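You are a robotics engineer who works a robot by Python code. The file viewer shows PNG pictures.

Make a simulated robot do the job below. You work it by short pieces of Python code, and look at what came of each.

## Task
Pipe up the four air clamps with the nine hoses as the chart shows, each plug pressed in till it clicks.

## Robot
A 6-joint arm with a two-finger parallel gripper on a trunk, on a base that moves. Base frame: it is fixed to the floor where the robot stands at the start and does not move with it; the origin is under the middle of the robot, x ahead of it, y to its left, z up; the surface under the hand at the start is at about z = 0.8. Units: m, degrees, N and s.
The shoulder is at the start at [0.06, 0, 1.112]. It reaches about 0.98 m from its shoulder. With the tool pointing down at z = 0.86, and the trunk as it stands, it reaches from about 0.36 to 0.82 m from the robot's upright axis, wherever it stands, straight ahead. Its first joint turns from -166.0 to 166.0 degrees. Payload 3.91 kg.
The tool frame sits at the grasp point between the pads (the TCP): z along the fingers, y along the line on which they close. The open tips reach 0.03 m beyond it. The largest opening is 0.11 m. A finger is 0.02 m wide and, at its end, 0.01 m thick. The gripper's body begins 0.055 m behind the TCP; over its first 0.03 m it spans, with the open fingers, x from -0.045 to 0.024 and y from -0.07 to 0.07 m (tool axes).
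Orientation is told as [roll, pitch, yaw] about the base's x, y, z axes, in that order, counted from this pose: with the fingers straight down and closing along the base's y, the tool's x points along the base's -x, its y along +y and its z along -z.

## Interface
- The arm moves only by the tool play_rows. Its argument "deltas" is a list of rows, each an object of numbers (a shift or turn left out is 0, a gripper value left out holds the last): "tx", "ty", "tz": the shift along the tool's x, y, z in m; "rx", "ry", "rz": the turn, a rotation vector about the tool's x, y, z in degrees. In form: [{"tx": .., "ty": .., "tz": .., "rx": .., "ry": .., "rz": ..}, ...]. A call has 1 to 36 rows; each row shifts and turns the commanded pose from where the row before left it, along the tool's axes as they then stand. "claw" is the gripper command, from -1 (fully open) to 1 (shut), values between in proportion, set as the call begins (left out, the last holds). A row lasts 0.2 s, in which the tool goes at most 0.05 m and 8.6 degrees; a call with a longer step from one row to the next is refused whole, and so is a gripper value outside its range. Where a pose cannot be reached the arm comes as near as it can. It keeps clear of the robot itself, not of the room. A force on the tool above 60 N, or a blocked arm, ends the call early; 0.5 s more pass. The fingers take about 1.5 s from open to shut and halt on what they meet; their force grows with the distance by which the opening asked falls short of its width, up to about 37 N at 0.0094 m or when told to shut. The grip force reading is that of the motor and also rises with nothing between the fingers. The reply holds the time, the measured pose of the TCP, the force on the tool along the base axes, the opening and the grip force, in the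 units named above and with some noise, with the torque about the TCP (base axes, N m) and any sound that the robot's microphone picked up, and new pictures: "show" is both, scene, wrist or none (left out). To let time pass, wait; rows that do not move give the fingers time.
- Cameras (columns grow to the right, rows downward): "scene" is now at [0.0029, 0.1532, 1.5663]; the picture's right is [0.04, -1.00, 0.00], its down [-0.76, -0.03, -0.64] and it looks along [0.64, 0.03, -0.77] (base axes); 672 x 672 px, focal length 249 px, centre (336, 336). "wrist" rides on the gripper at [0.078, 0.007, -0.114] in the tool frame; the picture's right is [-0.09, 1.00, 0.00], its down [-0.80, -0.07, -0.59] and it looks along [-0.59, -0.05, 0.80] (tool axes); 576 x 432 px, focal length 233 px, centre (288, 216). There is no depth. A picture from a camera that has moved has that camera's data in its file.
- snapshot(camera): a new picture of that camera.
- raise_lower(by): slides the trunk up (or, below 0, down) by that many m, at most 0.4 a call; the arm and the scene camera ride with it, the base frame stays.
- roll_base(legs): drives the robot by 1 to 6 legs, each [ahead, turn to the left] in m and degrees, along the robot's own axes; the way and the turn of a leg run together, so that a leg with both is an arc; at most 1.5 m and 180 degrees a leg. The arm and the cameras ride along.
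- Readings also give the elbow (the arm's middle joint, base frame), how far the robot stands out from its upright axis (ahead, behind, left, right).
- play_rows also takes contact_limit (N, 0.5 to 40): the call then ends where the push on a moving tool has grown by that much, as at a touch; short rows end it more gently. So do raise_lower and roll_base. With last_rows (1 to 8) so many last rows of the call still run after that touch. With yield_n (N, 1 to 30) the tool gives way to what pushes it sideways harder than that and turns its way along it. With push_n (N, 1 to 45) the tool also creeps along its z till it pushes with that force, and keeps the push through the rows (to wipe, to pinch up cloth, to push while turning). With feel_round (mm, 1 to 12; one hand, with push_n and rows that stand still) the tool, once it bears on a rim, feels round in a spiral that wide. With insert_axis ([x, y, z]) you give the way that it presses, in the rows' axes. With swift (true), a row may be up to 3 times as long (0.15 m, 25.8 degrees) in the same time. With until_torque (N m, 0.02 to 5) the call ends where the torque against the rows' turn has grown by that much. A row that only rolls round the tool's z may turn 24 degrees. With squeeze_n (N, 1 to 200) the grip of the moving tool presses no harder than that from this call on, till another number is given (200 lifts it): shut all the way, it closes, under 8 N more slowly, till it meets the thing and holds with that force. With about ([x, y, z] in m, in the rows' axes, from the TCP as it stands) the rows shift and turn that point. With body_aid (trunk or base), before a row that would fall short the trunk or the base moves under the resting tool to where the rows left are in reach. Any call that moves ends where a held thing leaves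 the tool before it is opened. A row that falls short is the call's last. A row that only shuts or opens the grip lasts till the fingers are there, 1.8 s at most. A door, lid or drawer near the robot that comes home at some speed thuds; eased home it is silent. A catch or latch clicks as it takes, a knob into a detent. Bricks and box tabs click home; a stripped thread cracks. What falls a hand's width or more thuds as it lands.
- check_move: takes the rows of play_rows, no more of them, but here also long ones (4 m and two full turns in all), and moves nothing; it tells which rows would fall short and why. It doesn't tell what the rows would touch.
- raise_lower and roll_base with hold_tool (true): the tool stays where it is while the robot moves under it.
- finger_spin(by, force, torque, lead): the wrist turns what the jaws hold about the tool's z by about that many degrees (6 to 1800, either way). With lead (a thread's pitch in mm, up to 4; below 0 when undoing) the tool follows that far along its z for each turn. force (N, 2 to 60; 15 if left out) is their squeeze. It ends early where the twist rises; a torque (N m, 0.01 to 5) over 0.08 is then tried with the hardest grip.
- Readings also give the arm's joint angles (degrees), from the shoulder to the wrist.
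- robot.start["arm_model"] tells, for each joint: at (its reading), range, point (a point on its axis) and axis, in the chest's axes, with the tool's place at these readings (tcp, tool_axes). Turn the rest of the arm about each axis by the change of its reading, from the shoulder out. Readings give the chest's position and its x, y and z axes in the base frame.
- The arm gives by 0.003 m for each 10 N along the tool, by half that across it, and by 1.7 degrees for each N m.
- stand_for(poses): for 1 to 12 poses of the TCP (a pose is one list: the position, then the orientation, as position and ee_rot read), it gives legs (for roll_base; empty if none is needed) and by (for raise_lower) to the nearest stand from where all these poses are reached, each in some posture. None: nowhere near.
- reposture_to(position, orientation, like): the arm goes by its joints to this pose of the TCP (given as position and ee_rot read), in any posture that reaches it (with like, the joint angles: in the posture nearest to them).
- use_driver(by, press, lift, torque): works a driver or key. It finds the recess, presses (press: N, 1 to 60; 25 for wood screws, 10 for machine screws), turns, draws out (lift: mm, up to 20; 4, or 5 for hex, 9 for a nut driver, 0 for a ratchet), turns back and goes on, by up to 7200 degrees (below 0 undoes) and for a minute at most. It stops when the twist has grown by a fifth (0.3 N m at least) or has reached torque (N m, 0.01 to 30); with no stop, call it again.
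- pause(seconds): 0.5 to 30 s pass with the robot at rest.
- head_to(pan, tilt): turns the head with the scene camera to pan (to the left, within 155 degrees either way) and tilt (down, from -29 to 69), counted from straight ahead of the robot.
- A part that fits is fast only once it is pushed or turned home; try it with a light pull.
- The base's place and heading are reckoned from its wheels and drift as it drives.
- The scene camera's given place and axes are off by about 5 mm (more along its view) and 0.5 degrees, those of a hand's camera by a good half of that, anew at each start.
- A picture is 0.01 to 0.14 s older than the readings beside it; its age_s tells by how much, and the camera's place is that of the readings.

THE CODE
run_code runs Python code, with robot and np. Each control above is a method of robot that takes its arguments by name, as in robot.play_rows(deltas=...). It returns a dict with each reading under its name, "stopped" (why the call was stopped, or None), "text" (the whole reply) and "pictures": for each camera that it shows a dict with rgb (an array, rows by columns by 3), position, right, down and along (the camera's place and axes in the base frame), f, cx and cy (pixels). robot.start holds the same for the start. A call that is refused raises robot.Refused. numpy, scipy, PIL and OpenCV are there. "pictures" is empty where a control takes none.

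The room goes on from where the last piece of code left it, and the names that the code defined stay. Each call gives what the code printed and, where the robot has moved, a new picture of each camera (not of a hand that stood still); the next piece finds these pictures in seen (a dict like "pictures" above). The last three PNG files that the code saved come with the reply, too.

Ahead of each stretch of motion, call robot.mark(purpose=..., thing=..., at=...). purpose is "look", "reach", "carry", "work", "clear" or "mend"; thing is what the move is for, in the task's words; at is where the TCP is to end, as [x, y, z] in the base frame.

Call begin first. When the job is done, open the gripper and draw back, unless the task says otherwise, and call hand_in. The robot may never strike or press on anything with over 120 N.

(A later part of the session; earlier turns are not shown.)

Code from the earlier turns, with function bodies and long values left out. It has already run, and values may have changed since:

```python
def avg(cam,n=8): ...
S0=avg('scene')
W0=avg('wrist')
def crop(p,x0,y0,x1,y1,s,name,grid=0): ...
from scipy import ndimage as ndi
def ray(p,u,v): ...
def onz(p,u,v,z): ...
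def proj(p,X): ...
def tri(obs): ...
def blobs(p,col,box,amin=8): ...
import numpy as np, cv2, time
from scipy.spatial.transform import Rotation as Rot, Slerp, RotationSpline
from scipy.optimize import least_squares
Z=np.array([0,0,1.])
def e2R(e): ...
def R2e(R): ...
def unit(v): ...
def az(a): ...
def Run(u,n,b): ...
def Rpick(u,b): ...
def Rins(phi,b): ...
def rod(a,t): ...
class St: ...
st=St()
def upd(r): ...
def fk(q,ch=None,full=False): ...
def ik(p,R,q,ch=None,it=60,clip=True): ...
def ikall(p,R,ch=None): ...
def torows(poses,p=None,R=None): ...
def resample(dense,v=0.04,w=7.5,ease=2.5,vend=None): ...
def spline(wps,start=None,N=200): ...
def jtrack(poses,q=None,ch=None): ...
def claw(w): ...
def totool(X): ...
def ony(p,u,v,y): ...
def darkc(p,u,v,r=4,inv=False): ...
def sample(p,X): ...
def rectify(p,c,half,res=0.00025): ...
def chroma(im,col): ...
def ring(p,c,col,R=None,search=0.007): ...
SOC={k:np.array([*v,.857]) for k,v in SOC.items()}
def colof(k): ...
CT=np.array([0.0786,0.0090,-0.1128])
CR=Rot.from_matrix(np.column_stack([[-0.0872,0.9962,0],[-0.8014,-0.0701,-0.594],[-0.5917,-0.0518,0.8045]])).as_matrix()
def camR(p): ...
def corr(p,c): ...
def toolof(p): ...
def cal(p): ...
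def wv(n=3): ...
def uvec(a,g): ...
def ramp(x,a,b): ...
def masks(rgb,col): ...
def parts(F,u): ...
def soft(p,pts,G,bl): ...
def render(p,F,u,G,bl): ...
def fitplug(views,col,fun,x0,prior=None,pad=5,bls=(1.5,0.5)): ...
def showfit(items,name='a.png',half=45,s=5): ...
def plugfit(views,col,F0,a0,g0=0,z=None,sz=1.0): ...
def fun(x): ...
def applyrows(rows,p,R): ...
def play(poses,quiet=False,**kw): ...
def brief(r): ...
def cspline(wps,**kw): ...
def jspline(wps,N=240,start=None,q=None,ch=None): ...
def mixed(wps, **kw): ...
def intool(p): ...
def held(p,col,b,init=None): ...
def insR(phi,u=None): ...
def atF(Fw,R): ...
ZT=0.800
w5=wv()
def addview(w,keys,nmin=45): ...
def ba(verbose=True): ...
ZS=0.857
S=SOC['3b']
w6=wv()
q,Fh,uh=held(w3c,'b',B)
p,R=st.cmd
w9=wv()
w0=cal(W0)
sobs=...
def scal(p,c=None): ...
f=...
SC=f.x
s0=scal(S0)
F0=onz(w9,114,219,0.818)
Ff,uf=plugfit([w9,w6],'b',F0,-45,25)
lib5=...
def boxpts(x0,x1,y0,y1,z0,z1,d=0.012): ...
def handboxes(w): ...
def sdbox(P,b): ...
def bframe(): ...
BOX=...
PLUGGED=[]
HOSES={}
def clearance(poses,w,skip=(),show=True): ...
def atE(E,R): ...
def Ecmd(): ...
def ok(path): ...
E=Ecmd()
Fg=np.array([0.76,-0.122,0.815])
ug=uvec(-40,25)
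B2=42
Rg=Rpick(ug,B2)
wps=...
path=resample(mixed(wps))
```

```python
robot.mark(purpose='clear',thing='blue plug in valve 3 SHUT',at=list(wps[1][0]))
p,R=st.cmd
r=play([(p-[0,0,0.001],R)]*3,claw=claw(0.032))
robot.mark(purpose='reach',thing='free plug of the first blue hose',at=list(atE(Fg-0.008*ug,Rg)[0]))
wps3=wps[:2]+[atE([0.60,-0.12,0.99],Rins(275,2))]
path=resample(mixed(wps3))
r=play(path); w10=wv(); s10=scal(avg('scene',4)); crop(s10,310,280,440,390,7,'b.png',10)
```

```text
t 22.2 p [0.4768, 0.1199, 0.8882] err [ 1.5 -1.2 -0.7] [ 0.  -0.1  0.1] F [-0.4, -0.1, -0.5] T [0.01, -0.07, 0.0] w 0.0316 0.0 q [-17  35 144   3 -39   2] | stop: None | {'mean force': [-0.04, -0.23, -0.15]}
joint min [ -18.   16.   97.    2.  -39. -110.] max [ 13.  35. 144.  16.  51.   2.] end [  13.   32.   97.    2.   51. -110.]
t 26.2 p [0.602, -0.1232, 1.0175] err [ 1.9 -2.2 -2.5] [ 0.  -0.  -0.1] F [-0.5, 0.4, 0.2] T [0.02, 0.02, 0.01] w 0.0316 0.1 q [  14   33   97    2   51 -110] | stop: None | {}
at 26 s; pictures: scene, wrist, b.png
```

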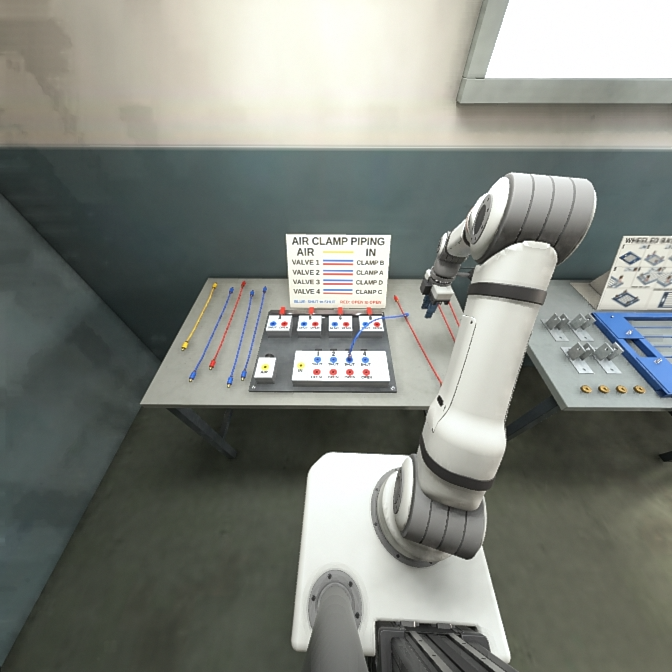

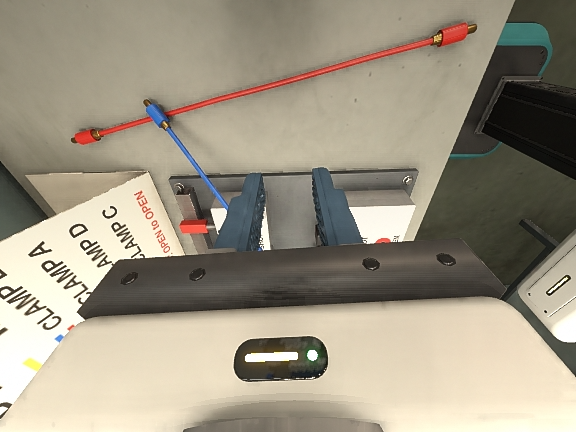

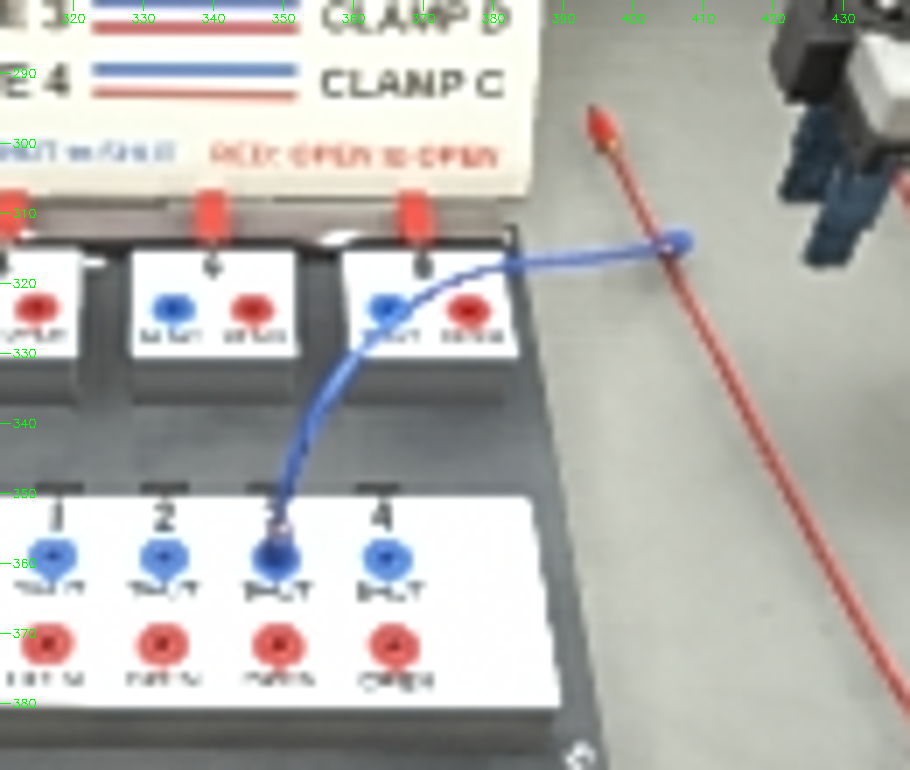

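```python
print(tri([(w10,155.5,113.5),(s10,406.3,314)]),tri([(w10,155.5,113.5),(w9,116.5,221.5)]))
C=tri([(w10,155.5,113.5),(w9,116.5,221.5),(s10,406.3,314)])[0]
Ff,uf=plugfit([w10,w9,s10],'b',C+0.012*uvec(-50,25),-50,25); showfit([(w10,Ff,uf,[]),(w9,Ff,uf,[]),(s10,Ff,uf,[])],half=25,s=7)
for k,a in {'plate corner':(170,177.5),'plate corner2':(417.5,169)}.items(): print(k,onz(w10,*a,0.808))
print('R2 near',onz(w10,453,35,.8075),'far',onz(w10,86,136.5,.8075))
```

```text
(array([ 0.7648, -0.1212,  0.8185]), [0.0012, 0.0012]) (array([ 0.7663, -0.1209,  0.8158]), [0.0014, 0.0014])
plug F [ 0.7723 -0.1254  0.8125] az -45.4 dip 26.8 err 0.184
plate corner [ 0.7822 -0.0244  0.808 ]
plate corner2 [ 0.4055 -0.0377  0.808 ]
R2 near [ 0.4223 -0.1973  0.8075] far [ 0.8772 -0.0878  0.8075]
at 26 s; pictures: a.png
```

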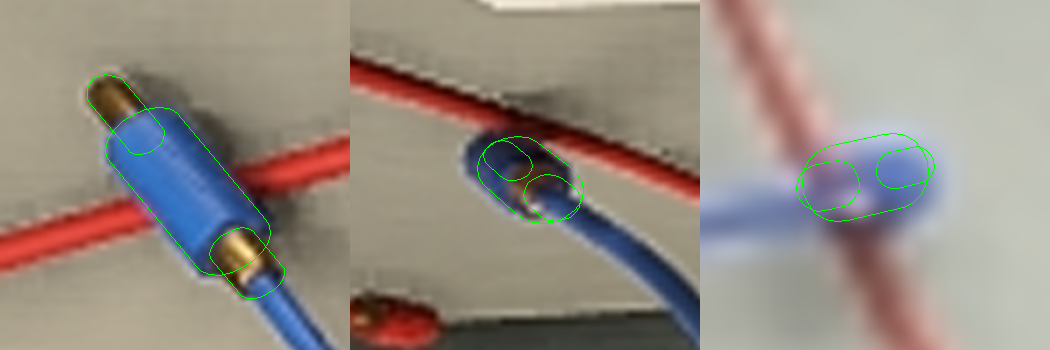

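```python
Rg=Rpick(uf,B2); Eg=Ff-0.008*uf
path=resample(mixed([atE(Eg+[-0.01,-0.005,0.10],Run(uvec(-50,32),Z,B2)),atE(Eg+[0,0,0.035],Rg)])); clearance(path,0.036)
r=play(path,claw=claw(0.036)); w11=wv()
Ff,uf=plugfit([w11,w10],'b',Ff,-45.4,26.8); showfit([(w11,Ff,uf,[]),(w10,Ff,uf,[])],half=30,s=7)
```

```text
joint min [   5.   32.   74.  -26.   33. -126.] max [  13.   57.   97.    2.   51. -110.] end [   5.   57.   77.  -26.   33. -120.]
clear(mm,part,thing,row of 10): []
t 28.6 p [0.7612, -0.1133, 0.8779] err [ 1.5 -0.7 -1.1] [ 0.3  0.  -0.2] F [0.6, 0.1, 1.6] T [-0.01, 0.01, 0.01] w 0.0357 0.0 q [   6   57   76  -25   33 -120] | stop: None | {}
plug F [ 0.7744 -0.1223  0.8073] az -45.6 dip 26.8 err 0.168
at 29 s; pictures: scene, wrist, a.png
```

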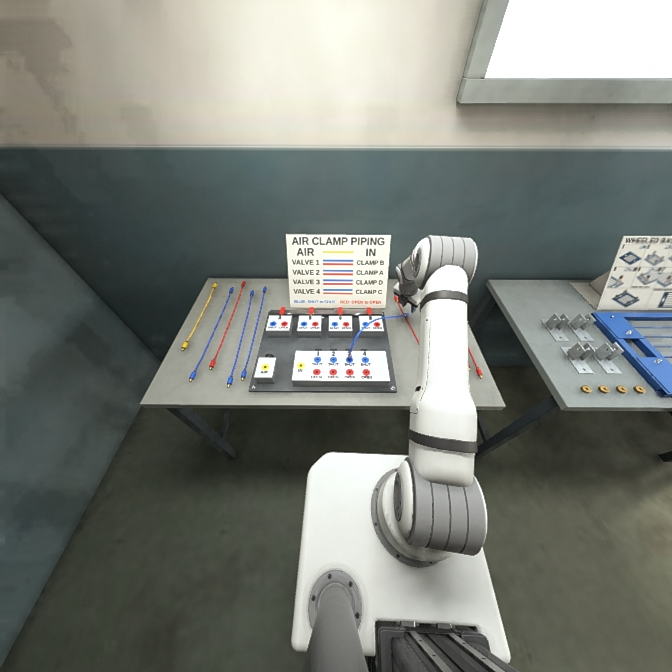

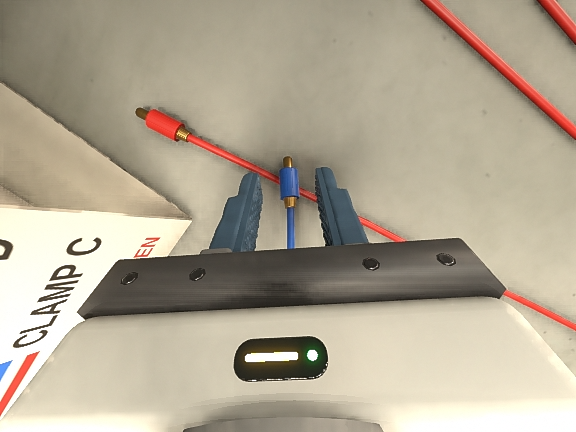

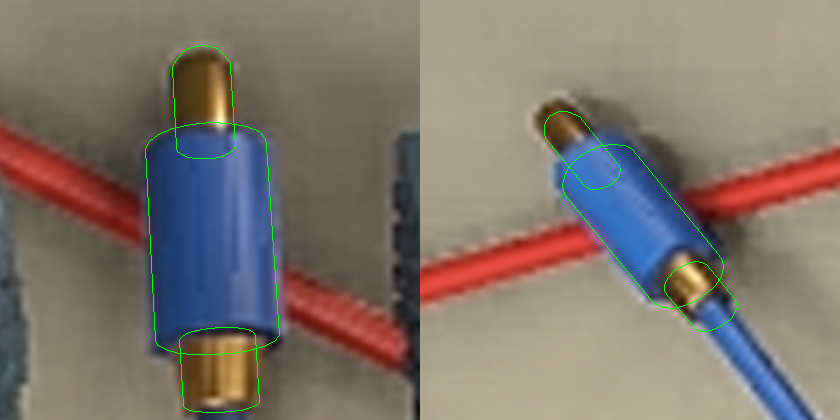

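```python
fun=lambda x:(Ff+x[:3]*1e-3,uvec(-45.6+x[3],26.8+x[4]))
xx,e=fitplug([w11],'b',fun,np.zeros(5),lambda x:[(Ff[2]*1e3+x[2]-808)/0.3,x[4]/2]); F1,u1=fun(xx); print(F1,xx)
Rg=Rpick(u1,B2); Eg=F1-0.0085*u1+[0,0,0.0005]
r=play(cspline([atE(Eg,Rg)],v=0.008,ease=1.5),contact_limit=4)
w12=wv(); F2,u2=plugfit([w12,w11],'b',F1,-45.6,26.8); E=w12['tp']+0.03*w12['tR'][:,2]
print('E',E,'plug in tool',w12['tR'].T@(F2-E),w12['tR'].T@u2)
showfit([(w12,F2,u2,[E]),(w11,F2,u2,[])],half=40,s=6)
```

```text
[ 0.7741 -0.1219  0.808 ] [-0.2848  0.4029  0.6304 -0.0501 -0.2894]
t 30.8 p [0.7636, -0.1085, 0.8388] err [ 2.5  0.1 -1.4] [-0.  -0.1  0.2] F [0.1, -0.2, -0.8] T [-0.03, 0.0, -0.03] w 0.0357 0.1 q [   5   61   75  -29   30 -116] | stop: None | {}
plug F [ 0.7724 -0.1232  0.8063] az -46.1 dip 23.8 err 0.218
E [ 0.7701 -0.1144  0.8114] plug in tool [0.0054 0.0046 0.0077] [0.7027 0.0093 0.7115]
at 31 s; pictures: scene, wrist, a.png
```

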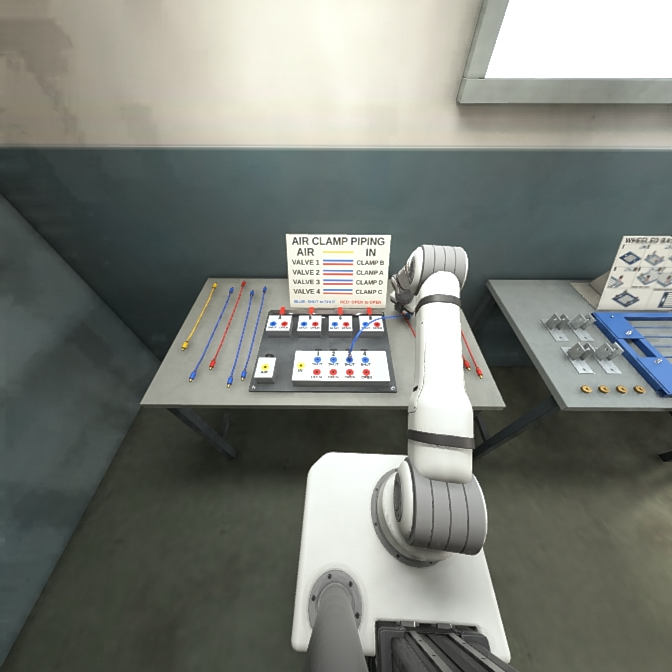

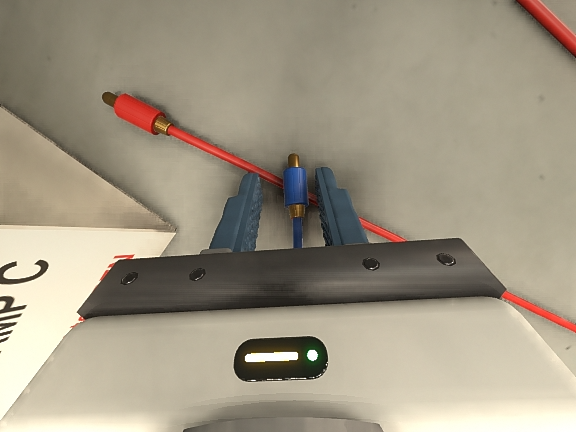

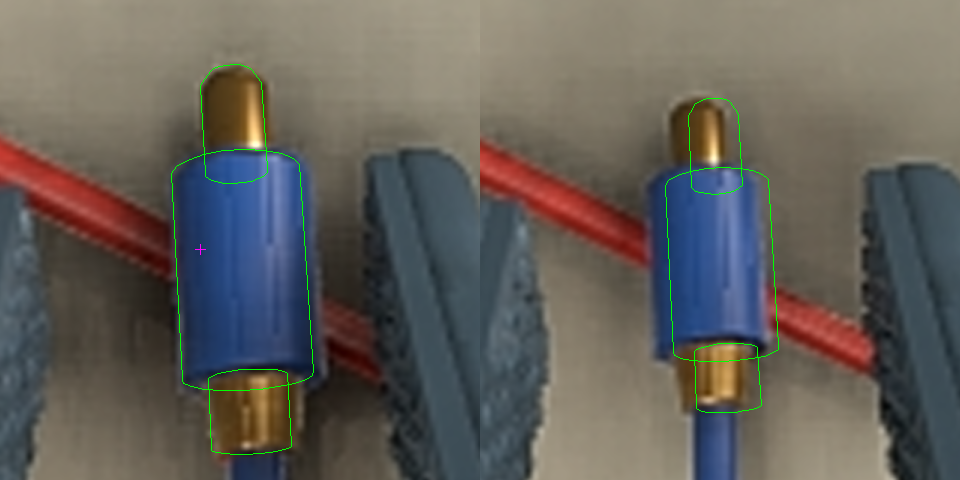

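```python
Fr=onz(w12,118,103,.8075)
for w in(w10,w11,w12):
    plugfit([w],'r',Fr,13,z=.8075,sz=0.1)
    fun=lambda x:(F1+x[:3]*1e-3,uvec(-45.6+x[3],26.8+x[4]))
    xx,e=fitplug([w],'b',fun,np.zeros(5),lambda x:[x[2]/0.1,x[4]/2]); print('   blue',fun(xx)[0],np.round(xx,1))
print(fk(st.q)[0],st.p,w12['tp'],st.cmd[0],st.cp)
```

```text
plug F [ 0.8874 -0.085   0.8075] az 13.1 dip -0.1 err 0.122
   blue [ 0.7746 -0.1242  0.808 ] [ 0.5 -2.3 -0.  -0.2  0.3]
plug F [ 0.8865 -0.0825  0.8075] az 13.1 dip -0.2 err 0.116
   blue [ 0.7741 -0.1219  0.808 ] [-0.   0.  -0.  -0.1 -0.3]
plug F [ 0.8851 -0.0837  0.8075] az 13.0 dip -1.0 err 0.127
   blue [ 0.772  -0.1235  0.808 ] [-2.1 -1.6 -0.  -0.3 -1.2]
[ 0.7633 -0.1105  0.838 ] [ 0.7636 -0.1085  0.8388] [ 0.7623 -0.1065  0.8393] [ 0.7611 -0.1086  0.8402] [ 0.0006 -0.001   1.1117]
at 31 s; pictures: none, as the robot has not moved
```

```python
def repose(w,p,R):
    q=dict(w); raw=dict(w['raw']); raw['position']=p+R@CT; M=R@CR; raw['right'],raw['down'],raw['along']=M.T
    q.update(cal(raw)); q['tp'],q['tR']=p,R; return q
cm={'w10':atE([0.60,-0.12,0.99],Rins(275,2)),'w11':(np.array([0.7597,-0.1126,0.879]),Rpick(uvec(-45.4,26.8),B2)),'w12':st.cmd}
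rd={'w10':[0.602,-0.1232,1.0175],'w11':[0.7612,-0.1133,0.8779],'w12':[0.7636,-0.1085,0.8388]}
for n,w in(('w10',w10),('w11',w11),('w12',w12)):
    print(n,'cam-cmd',(w['tp']-cm[n][0])*1e3,Rot.from_matrix(w['tR']@cm[n][1].T).as_rotvec(degrees=True),'read-cmd',(rd[n]-cm[n][0])*1e3)
    plugfit([repose(w,*cm[n])],'r',Fr,13,z=.8075,sz=0.1)
for i in range(3):
    a=robot.snapshot(camera='wrist')['pictures']['wrist']; print(a['position'],a['along'],a['age_s'])
```

```text
w10 cam-cmd [ 2.2827 -0.2896 -1.4638] [ 0.0062  0.093  -0.1217] read-cmd [ 1.9087 -2.157  -2.4817]
plug F [ 0.8871 -0.0835  0.8075] az 13.3 dip -0.2 err 0.125
w11 cam-cmd [ 2.6347  1.7141 -0.6348] [ 0.2661  0.0583 -0.1441] read-cmd [ 1.5 -0.7 -1.1]
plug F [ 0.8842 -0.084   0.8075] az 13.2 dip -0.3 err 0.118
w12 cam-cmd [ 1.2093  2.0448 -0.8577] [ 0.0148 -0.1661  0.0837] read-cmd [ 2.4676  0.0917 -1.3677]
plug F [ 0.8842 -0.0858  0.8075] az 12.8 dip -1.1 err 0.130
[ 0.7778 -0.1356  0.9731] [-0.1394  0.2192 -0.9657] 0.041
[ 0.7778 -0.1356  0.9731] [-0.1394  0.2192 -0.9657] 0.041
[ 0.7778 -0.1356  0.9731] [-0.1394  0.2192 -0.9657] 0.041
at 31 s; pictures: none, as the robot has not moved
```

```python
def rel(w,pose):
    # the step from the pictured pose to the wanted one, laid on the commanded pose
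    return (st.cmd[0]+pose[0]-w['tp'],pose[1])
F1=np.array([0.772,-0.1235,0.808]); u1=uvec(-45.8,26); Rg=Rpick(u1,B2); tg=rel(w12,atE(F1-0.0085*u1+[0,0,0.0003],Rg)); print(tg[0]-st.cmd[0])
r=play([tg]*4,claw=1)
w13=wv(); q,Fh,uh=held(w13,'b',B2); showfit([(q,Fh,uh,[np.array([0,0,.03])])],half=50,s=6)
```

```text
[-0.0035 -0.0034  0.0005]
t 31.7 p [0.7606, -0.1128, 0.84] err [ 3.  -0.8 -0.7] [0.3 0.1 0.3] F [-0.1, -0.1, -0.3] T [-0.03, -0.04, -0.03] w 0.0143 37.1 q [   5   61   76  -29   30 -116] | stop: None | {'mean force': [-0.11, -0.09, 0.14]}
held: ahead of tips 9.7 mm, x [ 2.1 -4.2 -0.1  3.5 -0. ] F [ 0.0033 -0.0001  0.0405] err 0.172
at 32 s; pictures: scene, wrist, a.png
```

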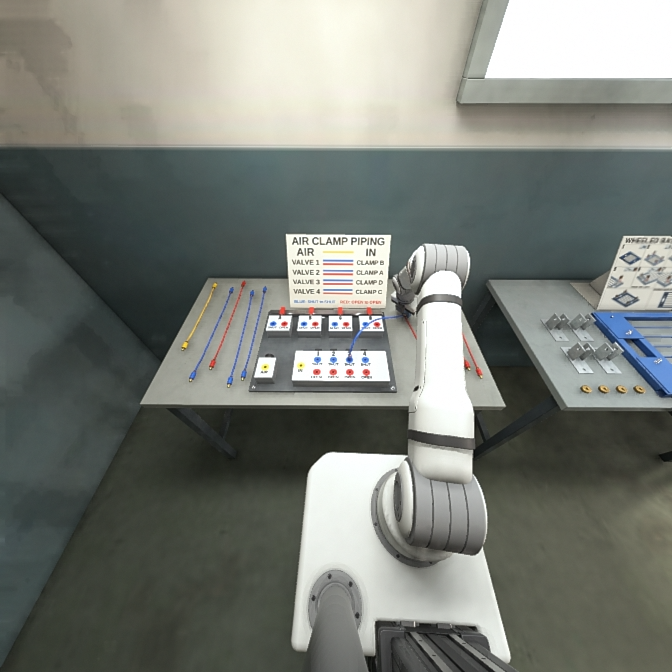

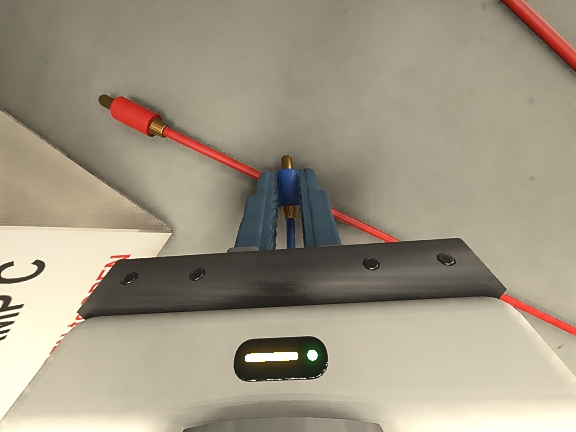

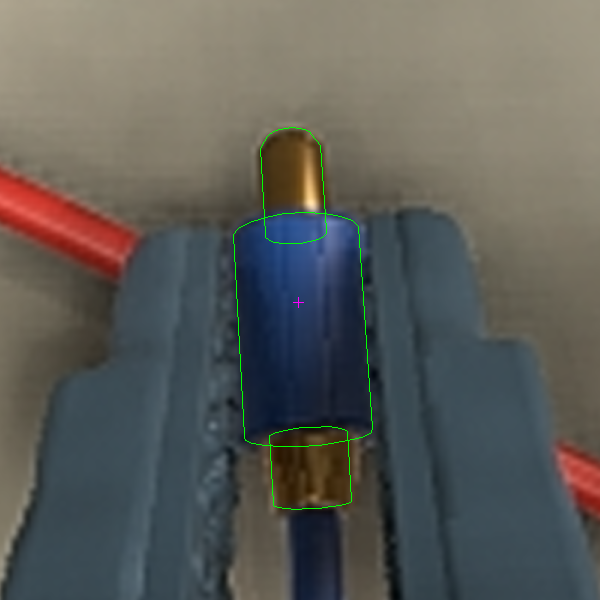

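```python
lib6=r'''
def held(p,col,b,off=0.0,sb=2.0):
    q=intool(p); e0=np.array([0,0,0.03]); ub=lambda b:np.array([np.sin(np.radians(b)),0,np.cos(np.radians(b))]); u0=ub(b); n0=ub(b+90)
    def fun(x):
        u=ub(b+x[3]); return e0-off*n0+u0*x[0]*1e-3+n0*x[1]*1e-3+[0,x[2]*1e-3,0]-0.006*u0+0.014*u,u
    x,e=fitplug([q],col,fun,np.zeros(4),lambda x:[x[1]/0.05,x[2]/1.0,x[3]/sb*3])
    F,u=fun(x); print('held: ahead of tips %.1f mm, x'%((F-e0)@u*1e3),np.round(x,1),'F',F,'err %.3f'%e); st.hx=x; st.hF,st.hu=F,u
    return q,F,u
def settle(path,n=2): return path+[path[-1]]*n
def sockfix(w,k,show=True):
    # where the socket shows in this view: its own ring and its near neighbours
    D=[];Wt=[]
    for j in SOC:
        dist=np.linalg.norm(SOC[j]-SOC[k])
        if dist>0.09: continue
        uv=proj(w,SOC[j])
        if not(15<uv[0]<560 and 8<uv[1]<240): continue
        g=ring(w,SOC[j],colof(j),R=0.0128)
        if g and g[2]>=20 and g[3]<0.0004:
            D.append(g[0]-SOC[j]); Wt.append((3 if j==k else 1)*g[2]**2*(0.3 if j in PLUGGED else 1))
            if show: print(' ',j,np.round(D[-1][:2]*1e3,1),g[2],end=';')
    if not D: print('no ring seen'); return None
    return SOC[k]+np.average(D,0,Wt)
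def aim(w,k):
    Sv=sockfix(w,k); tip=w['tp']+w['tR']@(st.hF+0.012*st.hu); d=Sv-tip
    print('\n tip to hole mm',np.round(d*1e3,1),'axis',w['tR']@st.hu); return Sv,d
def press(k,d,push=18,feel=3):
    p,R=st.cmd; robot.mark(purpose='work',thing='press the plug into '+NAME[k],at=[float(a) for a in p+d-[0,0,0.012]])
    wp=[(p+[d[0],d[1],d[2]+0.004],R)] if d[2]<-0.007 else []
    r=play(cspline(wp+[(p+[d[0],d[1],d[2]+0.001],R)],v=0.006,ease=1.5),contact_limit=6,quiet=True)
    if r['stopped']: print('early touch',r['contact_force'])
    r=upd(robot.play_rows(deltas=[{}]*10,push_n=push,feel_round=feel,insert_axis=[float(a) for a in R.T@(-Z)])); st.cmd=(st.p.copy(),st.R.copy()); brief(r)
    print(' turned',np.round(Rot.from_matrix(st.R@R.T).as_rotvec(degrees=True),1),'F over face mm',np.round((st.p+st.R@st.hF-SOC[k])*1e3,1)); return r
def pull(k,h=0.0035):
    p,R=st.cmd; robot.mark(purpose='work',thing='light pull on the plug in '+NAME[k],at=[float(a) for a in p+[0,0,h]])
    r=play([(p+[0,0,h/2],R)]+[(p+[0,0,h],R)]*3,contact_limit=14); st.pre=(p,R); return r
NAME={'AIR':'AIR','IN':'IN'}
for c,n in(('b','SHUT'),('r','OPEN')):
    for a in '1234': NAME[a+c]='valve %s %s'%(a,n)
    for a in 'ABCD': NAME[a+c]='clamp %s %s'%(a,n)
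'''
open('lib6.py','w').write(lib6); exec(lib6)
q,Fh,uh=held(w13,'b',B2,0.0003)
S=SOC['Db']; Ri=insR(-35); p,R=st.cmd
robot.mark(purpose='carry',thing='blue hose plug to clamp D SHUT',at=list(atF(S,Ri)[0]))
wps=[(p+[-0.003,0.003,0.025],R),atF([0.735,-0.075,0.905],Run(uvec(-42,60),Z,B2)),atF(S+[0.012,-0.022,0.05],insR(-36)),atF(S+[0,0,0.022],Ri)]
path=resample(mixed(wps),v=0.035); clearance(path,0.015)
if ok(path):
    r=play(settle(path)); w14=wv(); s14=scal(avg('scene',3)); Sv,d=aim(w14,'Db')
    showfit([(w14,w14['tp']+w14['tR']@Fh,w14['tR']@uh,[Sv])],half=50,s=6); crop(s14,320,290,420,380,7,'b.png',10)
```

```text
held: ahead of tips 8.2 mm, x [ 0.2 -0.   0.2 -0. ] F [0.0053 0.0002 0.0363] err 0.168
joint min [   2.   55.   41.  -30.   29. -151.] max [   9.   72.   78.   21.  103. -115.] end [   2.   71.   47.   21.   98. -151.]
clear(mm,part,thing,row of 14): []
14 rows; every row is in reach ; max dq [2. 3. 5. 8. 9. 9.] ik err 0.0000
t 35.0 p [0.681, 0.0461, 0.9075] err [-0.3 -2.3 -2. ] [-0.1  0.1 -0. ] F [0.8, -0.4, 0.9] T [-0.01, -0.01, -0.01] w 0.0144 37.2 q [   2   71   47   21   98 -151] | stop: None | {'mean force': [-0.16, 0.05, -0.31]}
  Cr [-1.   6.7] 69;  Db [-1.   5.7] 48;  Dr [0.1 3.6] 55;
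 tip to hole mm [ -2.3   5.  -10.6] axis [-0.0017  0.0006 -1.    ]
at 35 s; pictures: scene, wrist, a.png, b.png
```

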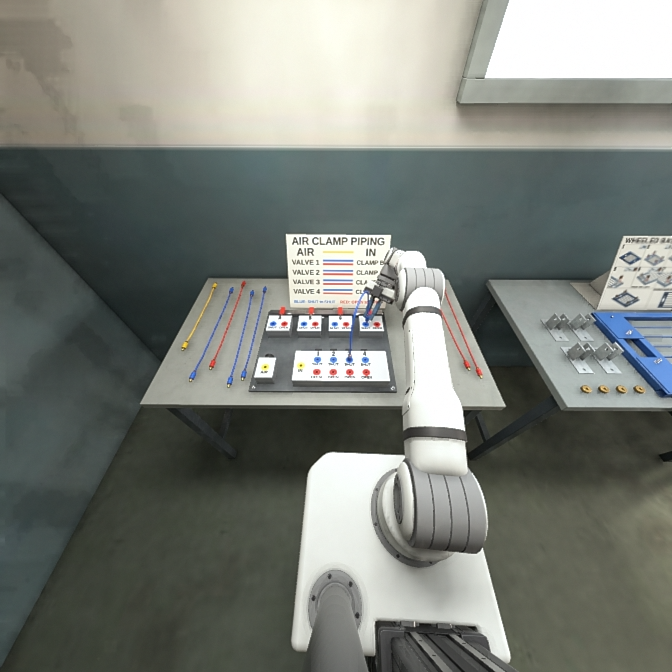

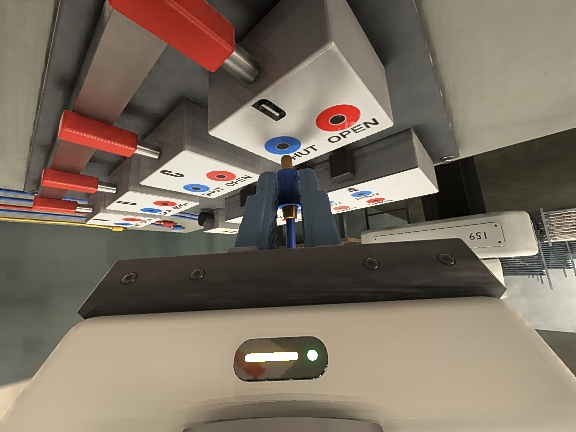

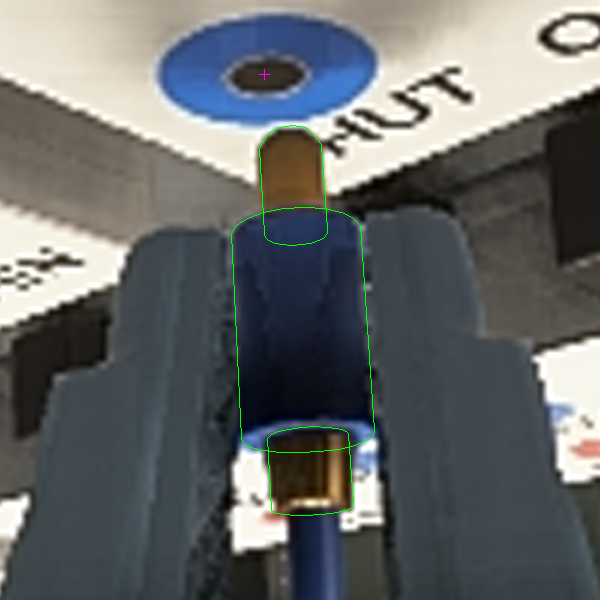

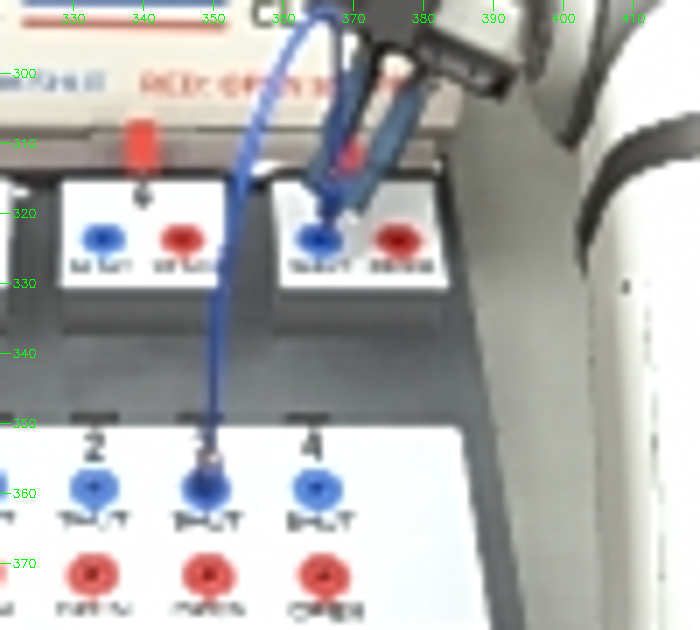

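```python
o,Rb=bframe()
for k in SOC: print(k,np.round(((SOC[k]-o)@Rb)[:2]*1e3,1),end='; ')
print(o,np.degrees(np.arctan2(Rb[1,0],Rb[0,0])))
```

```text
1r [-49.8 164.8]; 2r [-49.9 110.1]; 3r [-49.9  55.2]; 4r [-50.   -0.2]; 1b [  0.3 165. ]; 2b [  0.2 110.1]; 3b [ 0. 55.]; 4b [0. 0.]; IN [-24.7 219.8]; Ab [168.1 346.5]; Ar [167.1 302.5]; Bb [168.  226.5]; Br [167.7 182.6]; Cb [167.8 106.6]; Cr [168.2  62.4]; Db [168.3 -14. ]; Dr [167.4 -57.3]; AIR [-32.1 340.7]; [0.4959 0.0683 0.    ] 1.8957288054266528
at 35 s; pictures: none, as the robot has not moved
```

```python
lib7=r'''
LAY={'IN':(-.025,.22),'AIR':(-.031,.34)}
for i,a in enumerate('4321'): LAY[a+'b']=(0,.055*i); LAY[a+'r']=(-.05,.055*i)
for i,a in enumerate('DCBA'): LAY[a+'r']=(.1678,-.0575+.12*i); LAY[a+'b']=(.1678,-.0135+.12*i)
def setboard(o,yaw):
    for k,v in LAY.items(): SOC[k]=np.array([o[0],o[1],ZS])+az(yaw)*v[0]+az(yaw+90)*v[1]
def edges(p,c,col,Rr=0.013):
    th=np.linspace(0,2*np.pi,72,endpoint=False); D=np.stack([np.cos(th),np.sin(th),0*th],-1)
    uv=proj(p,c+D*Rr); T=np.roll(uv,-1,0)-np.roll(uv,1,0); N=np.stack([T[:,1],-T[:,0]],-1); N/=np.linalg.norm(N,axis=1)[:,None]
    N*=np.sign(((uv-uv.mean(0))*N).sum(1))[:,None]; s=np.arange(-2.5,2.51,0.1); G=uv[:,None]+N[:,None]*s[None,:,None]
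    im=p['rgb'].astype(np.float32); v=np.stack([ndi.map_coordinates(im[...,k],[G[...,1],G[...,0]],order=1,cval=np.nan) for k in range(3)],-1)
    ch=chroma(v,col); sig=v[...,0 if col=='b' else 2]; out=[]
    ref=np.nanpercentile(ch[:,:8].mean(1),80)
    for i in range(72):
        if not np.isfinite(v[i]).all(): continue
        a,b=sig[i,:8].mean(),sig[i,-8:].mean()
        if ch[i,:8].mean()<0.55*ref or abs(ch[i,-8:].mean())>0.4*ref or b-a<25 or v[i,-8:].mean()<55: continue
        k=np.argmax(sig[i]>(a+b)/2)
        if k>0: out.append(uv[i]+N[i]*(s[k-1]+0.1*((a+b)/2-sig[i,k-1])/(sig[i,k]-sig[i,k-1])))
    return np.array(out).reshape(-1,2)
def boardfit(w,k,rad=0.2,show=True,sx=0.003,search=0.008):
    E={}
    for j in SOC:
        if np.linalg.norm(SOC[j]-SOC[k])>rad or j in PLUGGED or (SOC[j]-w['position'])@w['along']<0.03: continue
        uv=proj(w,SOC[j])
        if not(5<uv[0]<570 and 5<uv[1]<250): continue
        dz=w['position'][2]-ZS; dist=np.linalg.norm(SOC[j]-w['position'])
        if 233*0.013*dz/dist**2<2.8: continue
        g=ring(w,SOC[j],colof(j),R=0.013,search=search)
        if not g or g[2]<15: continue
        e=edges(w,g[0],colof(j))
        if len(e)>=18: E[j]=e
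    if not E: print('no ring seen'); return None
    th=np.linspace(0,2*np.pi,120,endpoint=False); D=np.stack([np.cos(th),np.sin(th),0*th],-1)*0.013
    def res(x):
        Rm=Rot.from_rotvec(x[3:6]*1e-3).as_matrix(); r=[]
        for j,e in E.items():
            c=SOC[k]+x[:3]*1e-3+Rm@(SOC[j]-SOC[k]); uv=proj(w,c+D@Rm.T); T=np.roll(uv,-1,0)-np.roll(uv,1,0); N=np.stack([T[:,1],-T[:,0]],-1); N/=np.linalg.norm(N,axis=1)[:,None]
            N*=np.sign(((uv-uv.mean(0))*N).sum(1))[:,None]; i=np.argmin(((e[:,None]-uv[None])**2).sum(-1),1)
            r.append((((e-uv[i])*N[i]).sum(1)-x[6])/0.5)
        return np.concatenate(r+[x[:2]/(sx*1e3),x[2:3]/1.5,x[3:6]/4,x[6:]/0.2])
    x=np.zeros(7)
    for fs in(6,0.6): x=least_squares(res,x,loss='cauchy' if fs<1 else 'soft_l1',f_scale=fs).x
    if show: print('rings',{j:len(e) for j,e in E.items()},'shift mm',np.round(x[:3],1),'rot',np.round(x[3:6],1),'bias %.2f'%x[6],'med %.2f px'%(np.median(np.abs(res(x)))*0.5))
    st.bx=x; return SOC[k]+x[:3]*1e-3
def aim(w,k,**kw):
    Sv=boardfit(w,k,**kw); tip=w['tp']+w['tR']@(st.hF+0.012*st.hu); d=Sv-tip
    print(' tip to hole mm',np.round(d*1e3,1),'axis',w['tR']@st.hu); return Sv,d
'''
open('lib7.py','w').write(lib7); exec(lib7)
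setboard([0.4959,0.0683],1.896)
PLUGGED.clear()
for w in(w5,w6): boardfit(w,'3b')
PLUGGED.append('3b')
Sv,d=aim(w14,'Db')
```

```text
rings {'1b': 72, '2b': 72, '3b': 72, '4b': 72, 'Cb': 72, 'Cr': 70, 'Db': 72} shift mm [ 0.2 -0.3  0.5] rot [ 1.4  1.1 -0.3] bias -0.02 med 0.08 px
rings {'1r': 72, '2r': 72, '3r': 72, '4r': 72, '1b': 72, '2b': 70, '3b': 66, '4b': 72, 'IN': 72} shift mm [ 0.1 -0.3  0.6] rot [-1.  -2.1 -4.3] bias 0.01 med 0.10 px
rings {'Cb': 64, 'Cr': 71, 'Db': 69, 'Dr': 67} shift mm [1.4 3.4 1.2] rot [ 3.8 -1.7 -3.9] bias -0.03 med 0.11 px
 tip to hole mm [-0.6  3.3 -9.3] axis [-0.0017  0.0006 -1.    ]
at 35 s; pictures: none, as the robot has not moved
```

```python
r=press('Db',d)
if 'snap' in str(r.get('heard','')): r=pull('Db')
w15=wv(); Sv=boardfit(w15,'Db'); showfit([(w15,w15['tp']+w15['tR']@Fh,w15['tR']@uh,[])],half=50,s=5)
```

```text
t 40.1 p [0.6835, 0.0493, 0.8868] err [0. 0. 0.] [0. 0. 0.] F [-3.1, -1.0, 1.1] T [-0.06, 0.08, 0.07] w 0.0144 36.6 q [   2   77   41   22  102 -151] | stop: stopped in row 10: it sank and bears again, or is held from two sides; the commanded pose is now the measured one | {'mean force': [-0.44, -0.36, 7.21], 'the tool went since the first touch': [0.0015, -0.0006, -0.0086], 'heard': 'snap', 'stopped in row 10': 'it sank and bears again, or is held from two sides; the commanded pose is now the measured one'}
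 turned [1.6 2.7 0.7] F over face mm [1.1 1.1 0.4]
t 41.0 p [0.6835, 0.0493, 0.8868] err [ 0.   0.  -3.5] [-0.1 -0.  -0.1] F [-3.6, -0.5, -3.2] T [-0.1, -0.02, 0.07] w 0.0144 37.2 q [   2   76   41   22  102 -151] | stop: None | {'mean force': [-3.74, -0.76, -3.57]}
rings {'Cr': 70, 'Dr': 70} shift mm [1.2 3.2 1.7] rot [ 0.7 -1.8 -1. ] bias -0.07 med 0.13 px
at 41 s; pictures: scene, wrist, a.png
```

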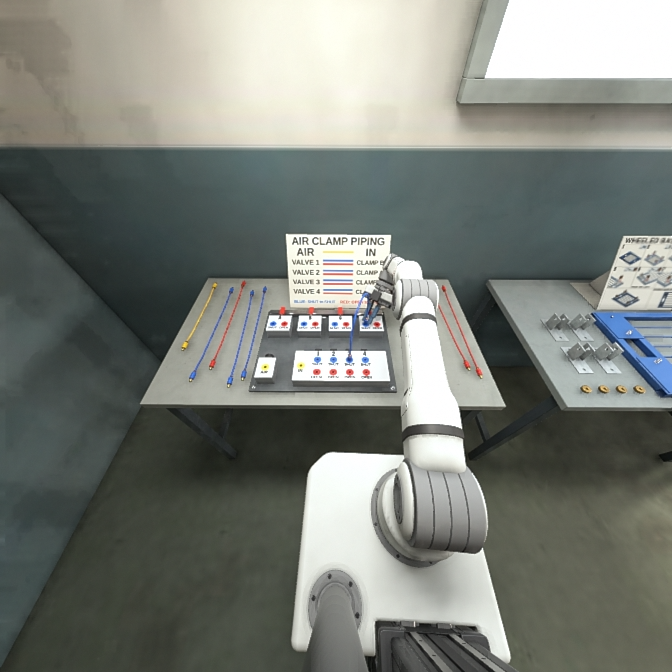

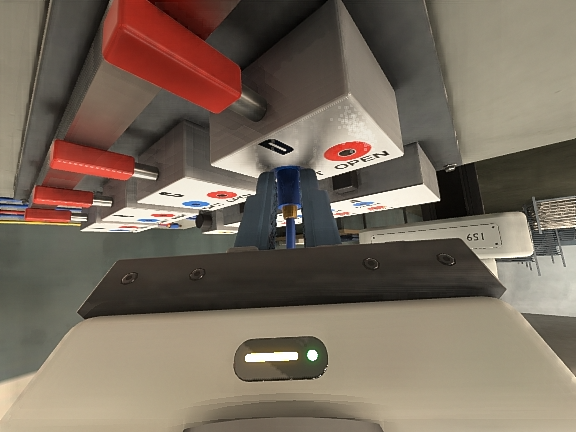

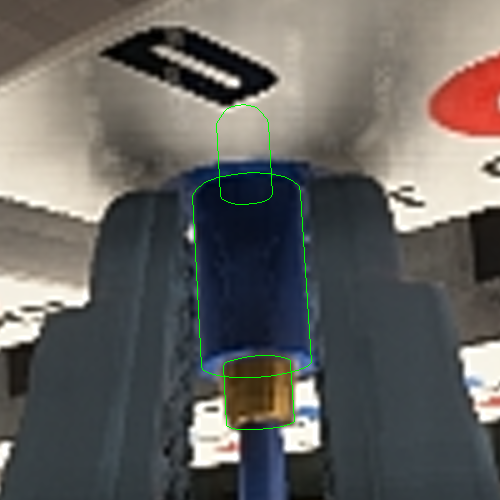

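```python
PLUGGED.append('Db')
pl0=SOC['3b']; dirn=unit([0.773-pl0[0],-0.123-pl0[1],0]); nrm=np.cross(dirn,Z); pts=[]
for a in [(349.3,352),(351,346),(354,338),(360,330),(366,324),(374,319.2),(383,317.3),(393,316),(402,315)]:
    o_,d_=ray(s10,*a); X=o_+d_*((pl0-o_)@nrm)/(d_@nrm); pts.append([(X-pl0)@dirn,X[2]])
pts=np.array(pts); print(pts.T)
from scipy.optimize import minimize
def hose2d(L,lam,mp,z0,th0=90,xt=None,N=21,floor=0.8,init=None):
    # lam=(EI/w)^(1/3); mp = plug weight as a length of hose
    h=L/N; EI=lam**3; ls=np.r_[[h]*N,0.044]
    def geo(t): return np.vstack([[0,z0],np.array([0,z0])+np.cumsum(ls[:,None]*np.c_[np.cos(t),np.sin(t)],0)])
    def en(t):
        P=geo(t); d=np.diff(np.r_[np.radians(th0),t]); k=np.r_[2,[1]*(N-1),2]/h
        e=0.5*EI*(k*d*d).sum()+h*(P[1:N+1,1]).sum()+mp*(P[-1,1]+P[-2,1])/2+2e3*(np.maximum(floor+0.003-P[:,1],0)**2).sum()
        if xt is not None: e+=2e2*(P[-1,0]-xt)**2
        return e*1e3
    t=minimize(en,np.radians(np.linspace(th0-10,-70,N+1)) if init is None else init,method='BFGS').x; return geo(t),t
for lam in(0.08,0.11,0.14,0.18):
  for mp in(0.15,0.4):
    P,t=hose2d(0.42,lam,mp,0.889); P2,t2=hose2d(0.42,lam,mp,1.002); P3,t3=hose2d(0.42,lam,mp,0.032,floor=-9)
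    dd=[np.interp(x,P[:,0],P[:,1])-z for x,z in pts[2:]]
    print(lam,mp,'socket: reach %.3f dip %.0f apex %.3f'%(P[-1,0],-np.degrees(t[-1]),P[:,1].max()),'res',np.round(np.array(dd)*1e3),'| lifted: %.3f z %.3f dip %.0f'%(*P2[-1],-np.degrees(t2[-1])),'| hanging',np.round(P3[-1],3))
```

```text
[[-0.001   0.0056  0.0178  0.0456  0.0751  0.119   0.1777  0.2543  0.3355]
 [ 0.9009  0.9273  0.9575  0.9731  0.9782  0.9673  0.9329  0.8832  0.8295]]
0.08 0.15 socket: reach 0.410 dip -0 apex 0.919 res [ -43.  -55.  -73. -104. -114.  -80.  -26.] | lifted: 0.332 z 0.803 dip -0 | hanging [ 0.065 -0.371]
0.08 0.4 socket: reach 0.410 dip -0 apex 0.919 res [ -43.  -55.  -73. -104. -114.  -80.  -26.] | lifted: 0.332 z 0.803 dip -0 | hanging [ 0.053 -0.383]
0.11 0.15 socket: reach 0.404 dip -0 apex 0.934 res [-34. -40. -48. -59. -71. -66. -26.] | lifted: 0.344 z 0.803 dip 12 | hanging [ 0.109 -0.33 ]
0.11 0.4 socket: reach 0.404 dip -0 apex 0.934 res [-34. -40. -48. -59. -71. -66. -26.] | lifted: 0.334 z 0.803 dip 1 | hanging [ 0.086 -0.35 ]
0.14 0.15 socket: reach 0.395 dip 18 apex 0.951 res [-28. -26. -27. -25. -21. -21.  -7.] | lifted: 0.322 z 0.803 dip 48 | hanging [ 0.168 -0.279]
0.14 0.4 socket: reach 0.396 dip 10 apex 0.948 res [-29. -29. -31. -32. -32. -36. -16.] | lifted: 0.329 z 0.803 dip 41 | hanging [ 0.127 -0.311]
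0.18 0.15 socket: reach 0.367 dip 40 apex 0.970 res [-21. -15. -10.   1.  15.  14.  -0.] | lifted: 0.286 z 0.803 dip 66 | hanging [ 0.272 -0.181]
0.18 0.4 socket: reach 0.371 dip 36 apex 0.968 res [-22. -16. -12.  -2.  11.   9.  -0.] | lifted: 0.290 z 0.803 dip 64 | hanging [ 0.195 -0.249]
at 41 s; pictures: none, as the robot has not moved
```

```python
lib8=r'''
def arch(a,b,L=0.42,lean=0.0):
    A=SOC[a]+[0,0,.032];Bq=SOC[b]+[0,0,.032]; t=np.linspace(0,1,40)[:,None]; n=unit(np.cross(Z,Bq-A))
    for h in np.arange(0.05,0.5,0.002):
        P=(1-t)**3*A+3*t*(1-t)**2*(A+h*Z)+3*t*t*(1-t)*(Bq+h*Z)+t**3*Bq+n*lean*(16*t*t*(1-t)**2)
        if np.linalg.norm(np.diff(P,axis=0),axis=1).sum()>=L: return P
def tiltphi(R): return np.degrees(np.arccos(-R[2,2])),np.degrees(np.arctan2(-R[1,2],-R[0,2]))
def release(k,w=0.032):
    p,R=st.cmd; robot.mark(purpose='clear',thing='plug in '+NAME[k],at=[float(a) for a in p-0.03*R[:,2]])
    if k not in PLUGGED: PLUGGED.append(k)
    r=play([(st.pre[0]+[0,0,0.001],R)]*3,claw=claw(w),quiet=True); return r
def backoff(out=0.02,up=0.025,dt=8):
    R=st.cmd[1]; t,ph=tiltphi(R); return atE(Ecmd()+az(ph)*out+[0,0,up],R@Rot.from_rotvec([0,-dt,0],degrees=True).as_matrix())
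def pregrasp(F,u,b,h=0.035): return atE(F-0.008*u+[0,0,h],Rpick(u,b))
def angs(u): return np.degrees(np.arctan2(u[1],u[0])),np.degrees(-np.arcsin(u[2]))
def lying(w,col,F0,a0):
    fun=lambda x:(np.array([F0[0],F0[1],ZT+0.0075])+[x[0]*1e-3,x[1]*1e-3,0],uvec(a0+x[2],0))
    best=None
    x,e=fitplug([w],col,fun,np.zeros(3),bls=(3,1.5,0.5)); F,u=fun(x); print('lying plug F',F,'az %.1f err %.3f'%(a0+x[2],e)); return F,u
'''
open('lib8.py','w').write(lib8); exec(lib8)
HOSES['3bD']=arch('3b','Db'); print(HOSES['3bD'][:,2].max())
bo=backoff(); print(tiltphi(st.cmd[1]),tiltphi(bo[1]))
Fg,ug=lying(w10,'r',np.array([0.41,-0.2003,.8075]),193.5); B=36
wps=[bo,atE([0.69,-0.03,0.95],Rins(-50,22)),atE([0.56,-0.16,0.97],Rins(-110,-12)),atE(Fg+[0.03,0,0.09],Run(uvec(195,12),Z,B)),pregrasp(Fg,ug,B)]
path=resample(mixed(wps)); clearance(path,0.034); print(len(path),np.abs(np.diff(jtrack(path)[0],axis=0)).max(0),jtrack(path)[1].max())
```

```text
1.058388560157791
(np.float64(45.10078265426548), np.float64(-34.07647832071765)) (np.float64(53.10068650963608), np.float64(-34.1285054752551))
lying plug F [ 0.4127 -0.2009  0.8075] az 194.7 err 0.125
Traceback (most recent call last):
  File "code40", line 26, in <module>
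    path=resample(mixed(wps)); clearance(path,0.034); print(len(path),np.abs(np.diff(jtrack(path)[0],axis=0)).max(0),jtrack(path)[1].max())
                  ~~~~~^^^^^
AssertionError: ('no IK', array([0.7023, 0.0365, 0.9121]), array([  0.3527, -53.0999, 145.4305]))
at 41 s; pictures: none, as the robot has not moved
```

```python
def backoff(out=0.02,up=0.025,dt=8):
    R=st.cmd[1]; t,ph=tiltphi(R); return atE(Ecmd()+az(ph)*out+[0,0,up],R@Rot.from_rotvec([0,dt,0],degrees=True).as_matrix())
bo=backoff(); print(tiltphi(bo[1]))
wps[0]=bo
path=resample(mixed(wps)); c=clearance(path,0.034); print(len(path),np.abs(np.diff(jtrack(path)[0],axis=0)).max(0),jtrack(path)[1].max())
if min(x[0] for x in c)>2:
    release('Db'); robot.mark(purpose='reach',thing='near plug of the red hose',at=list(pregrasp(Fg,ug,B,0)[0]))
    path=resample(mixed(wps))
    if ok(path):
        r=play(path,claw=claw(0.034)); w=wv(); s=scal(avg('scene',3)); F,u=lying(w,'r',Fg,194.7); showfit([(w,F,u,[])],half=30,s=6); crop(s,320,280,420,380,7,'b.png',10)
```

```text
(np.float64(37.10091011382351), np.float64(-34.007505722625936))
joint min [   2.   31.   41.  -24.   48. -151.] max [ 17.  76. 105.  22. 102. -14.] end [ 15.  58.  94. -24.  79. -14.]
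clear(mm,part,thing,row of 27): [(6, 'f1', 'Db', 0), (10, 'g1', 'Db', 0), (11, 'f1', '3bD', 0), (11, 'f1', 'D', 0), (11, 'f2', 'D', 0), (13, 'f2', 'Db', 0)]
27 [2.1225 7.0704 8.3029 3.8253 6.8767 8.548 ] 1.5805431959309808e-05
joint min [   2.   31.   41.  -24.   48. -151.] max [ 17.  77. 105.  22. 102. -14.] end [ 15.  58.  94. -24.  79. -14.]
27 rows; every row is in reach ; max dq [2. 7. 8. 4. 7. 9.] ik err 0.0000
t 47.6 p [0.4428, -0.1923, 0.8569] err [-1.1  0.3 -3.2] [ 0.1  0.  -0.1] F [-1.1, 0.5, -0.2] T [0.01, 0.03, -0.01] w 0.0342 0.1 q [ 16  58  94 -24  78 -14] | stop: None | {}
lying plug F [ 0.4122 -0.205   0.8075] az 194.9 err 0.111
at 48 s; pictures: scene, wrist, a.png, b.png
```

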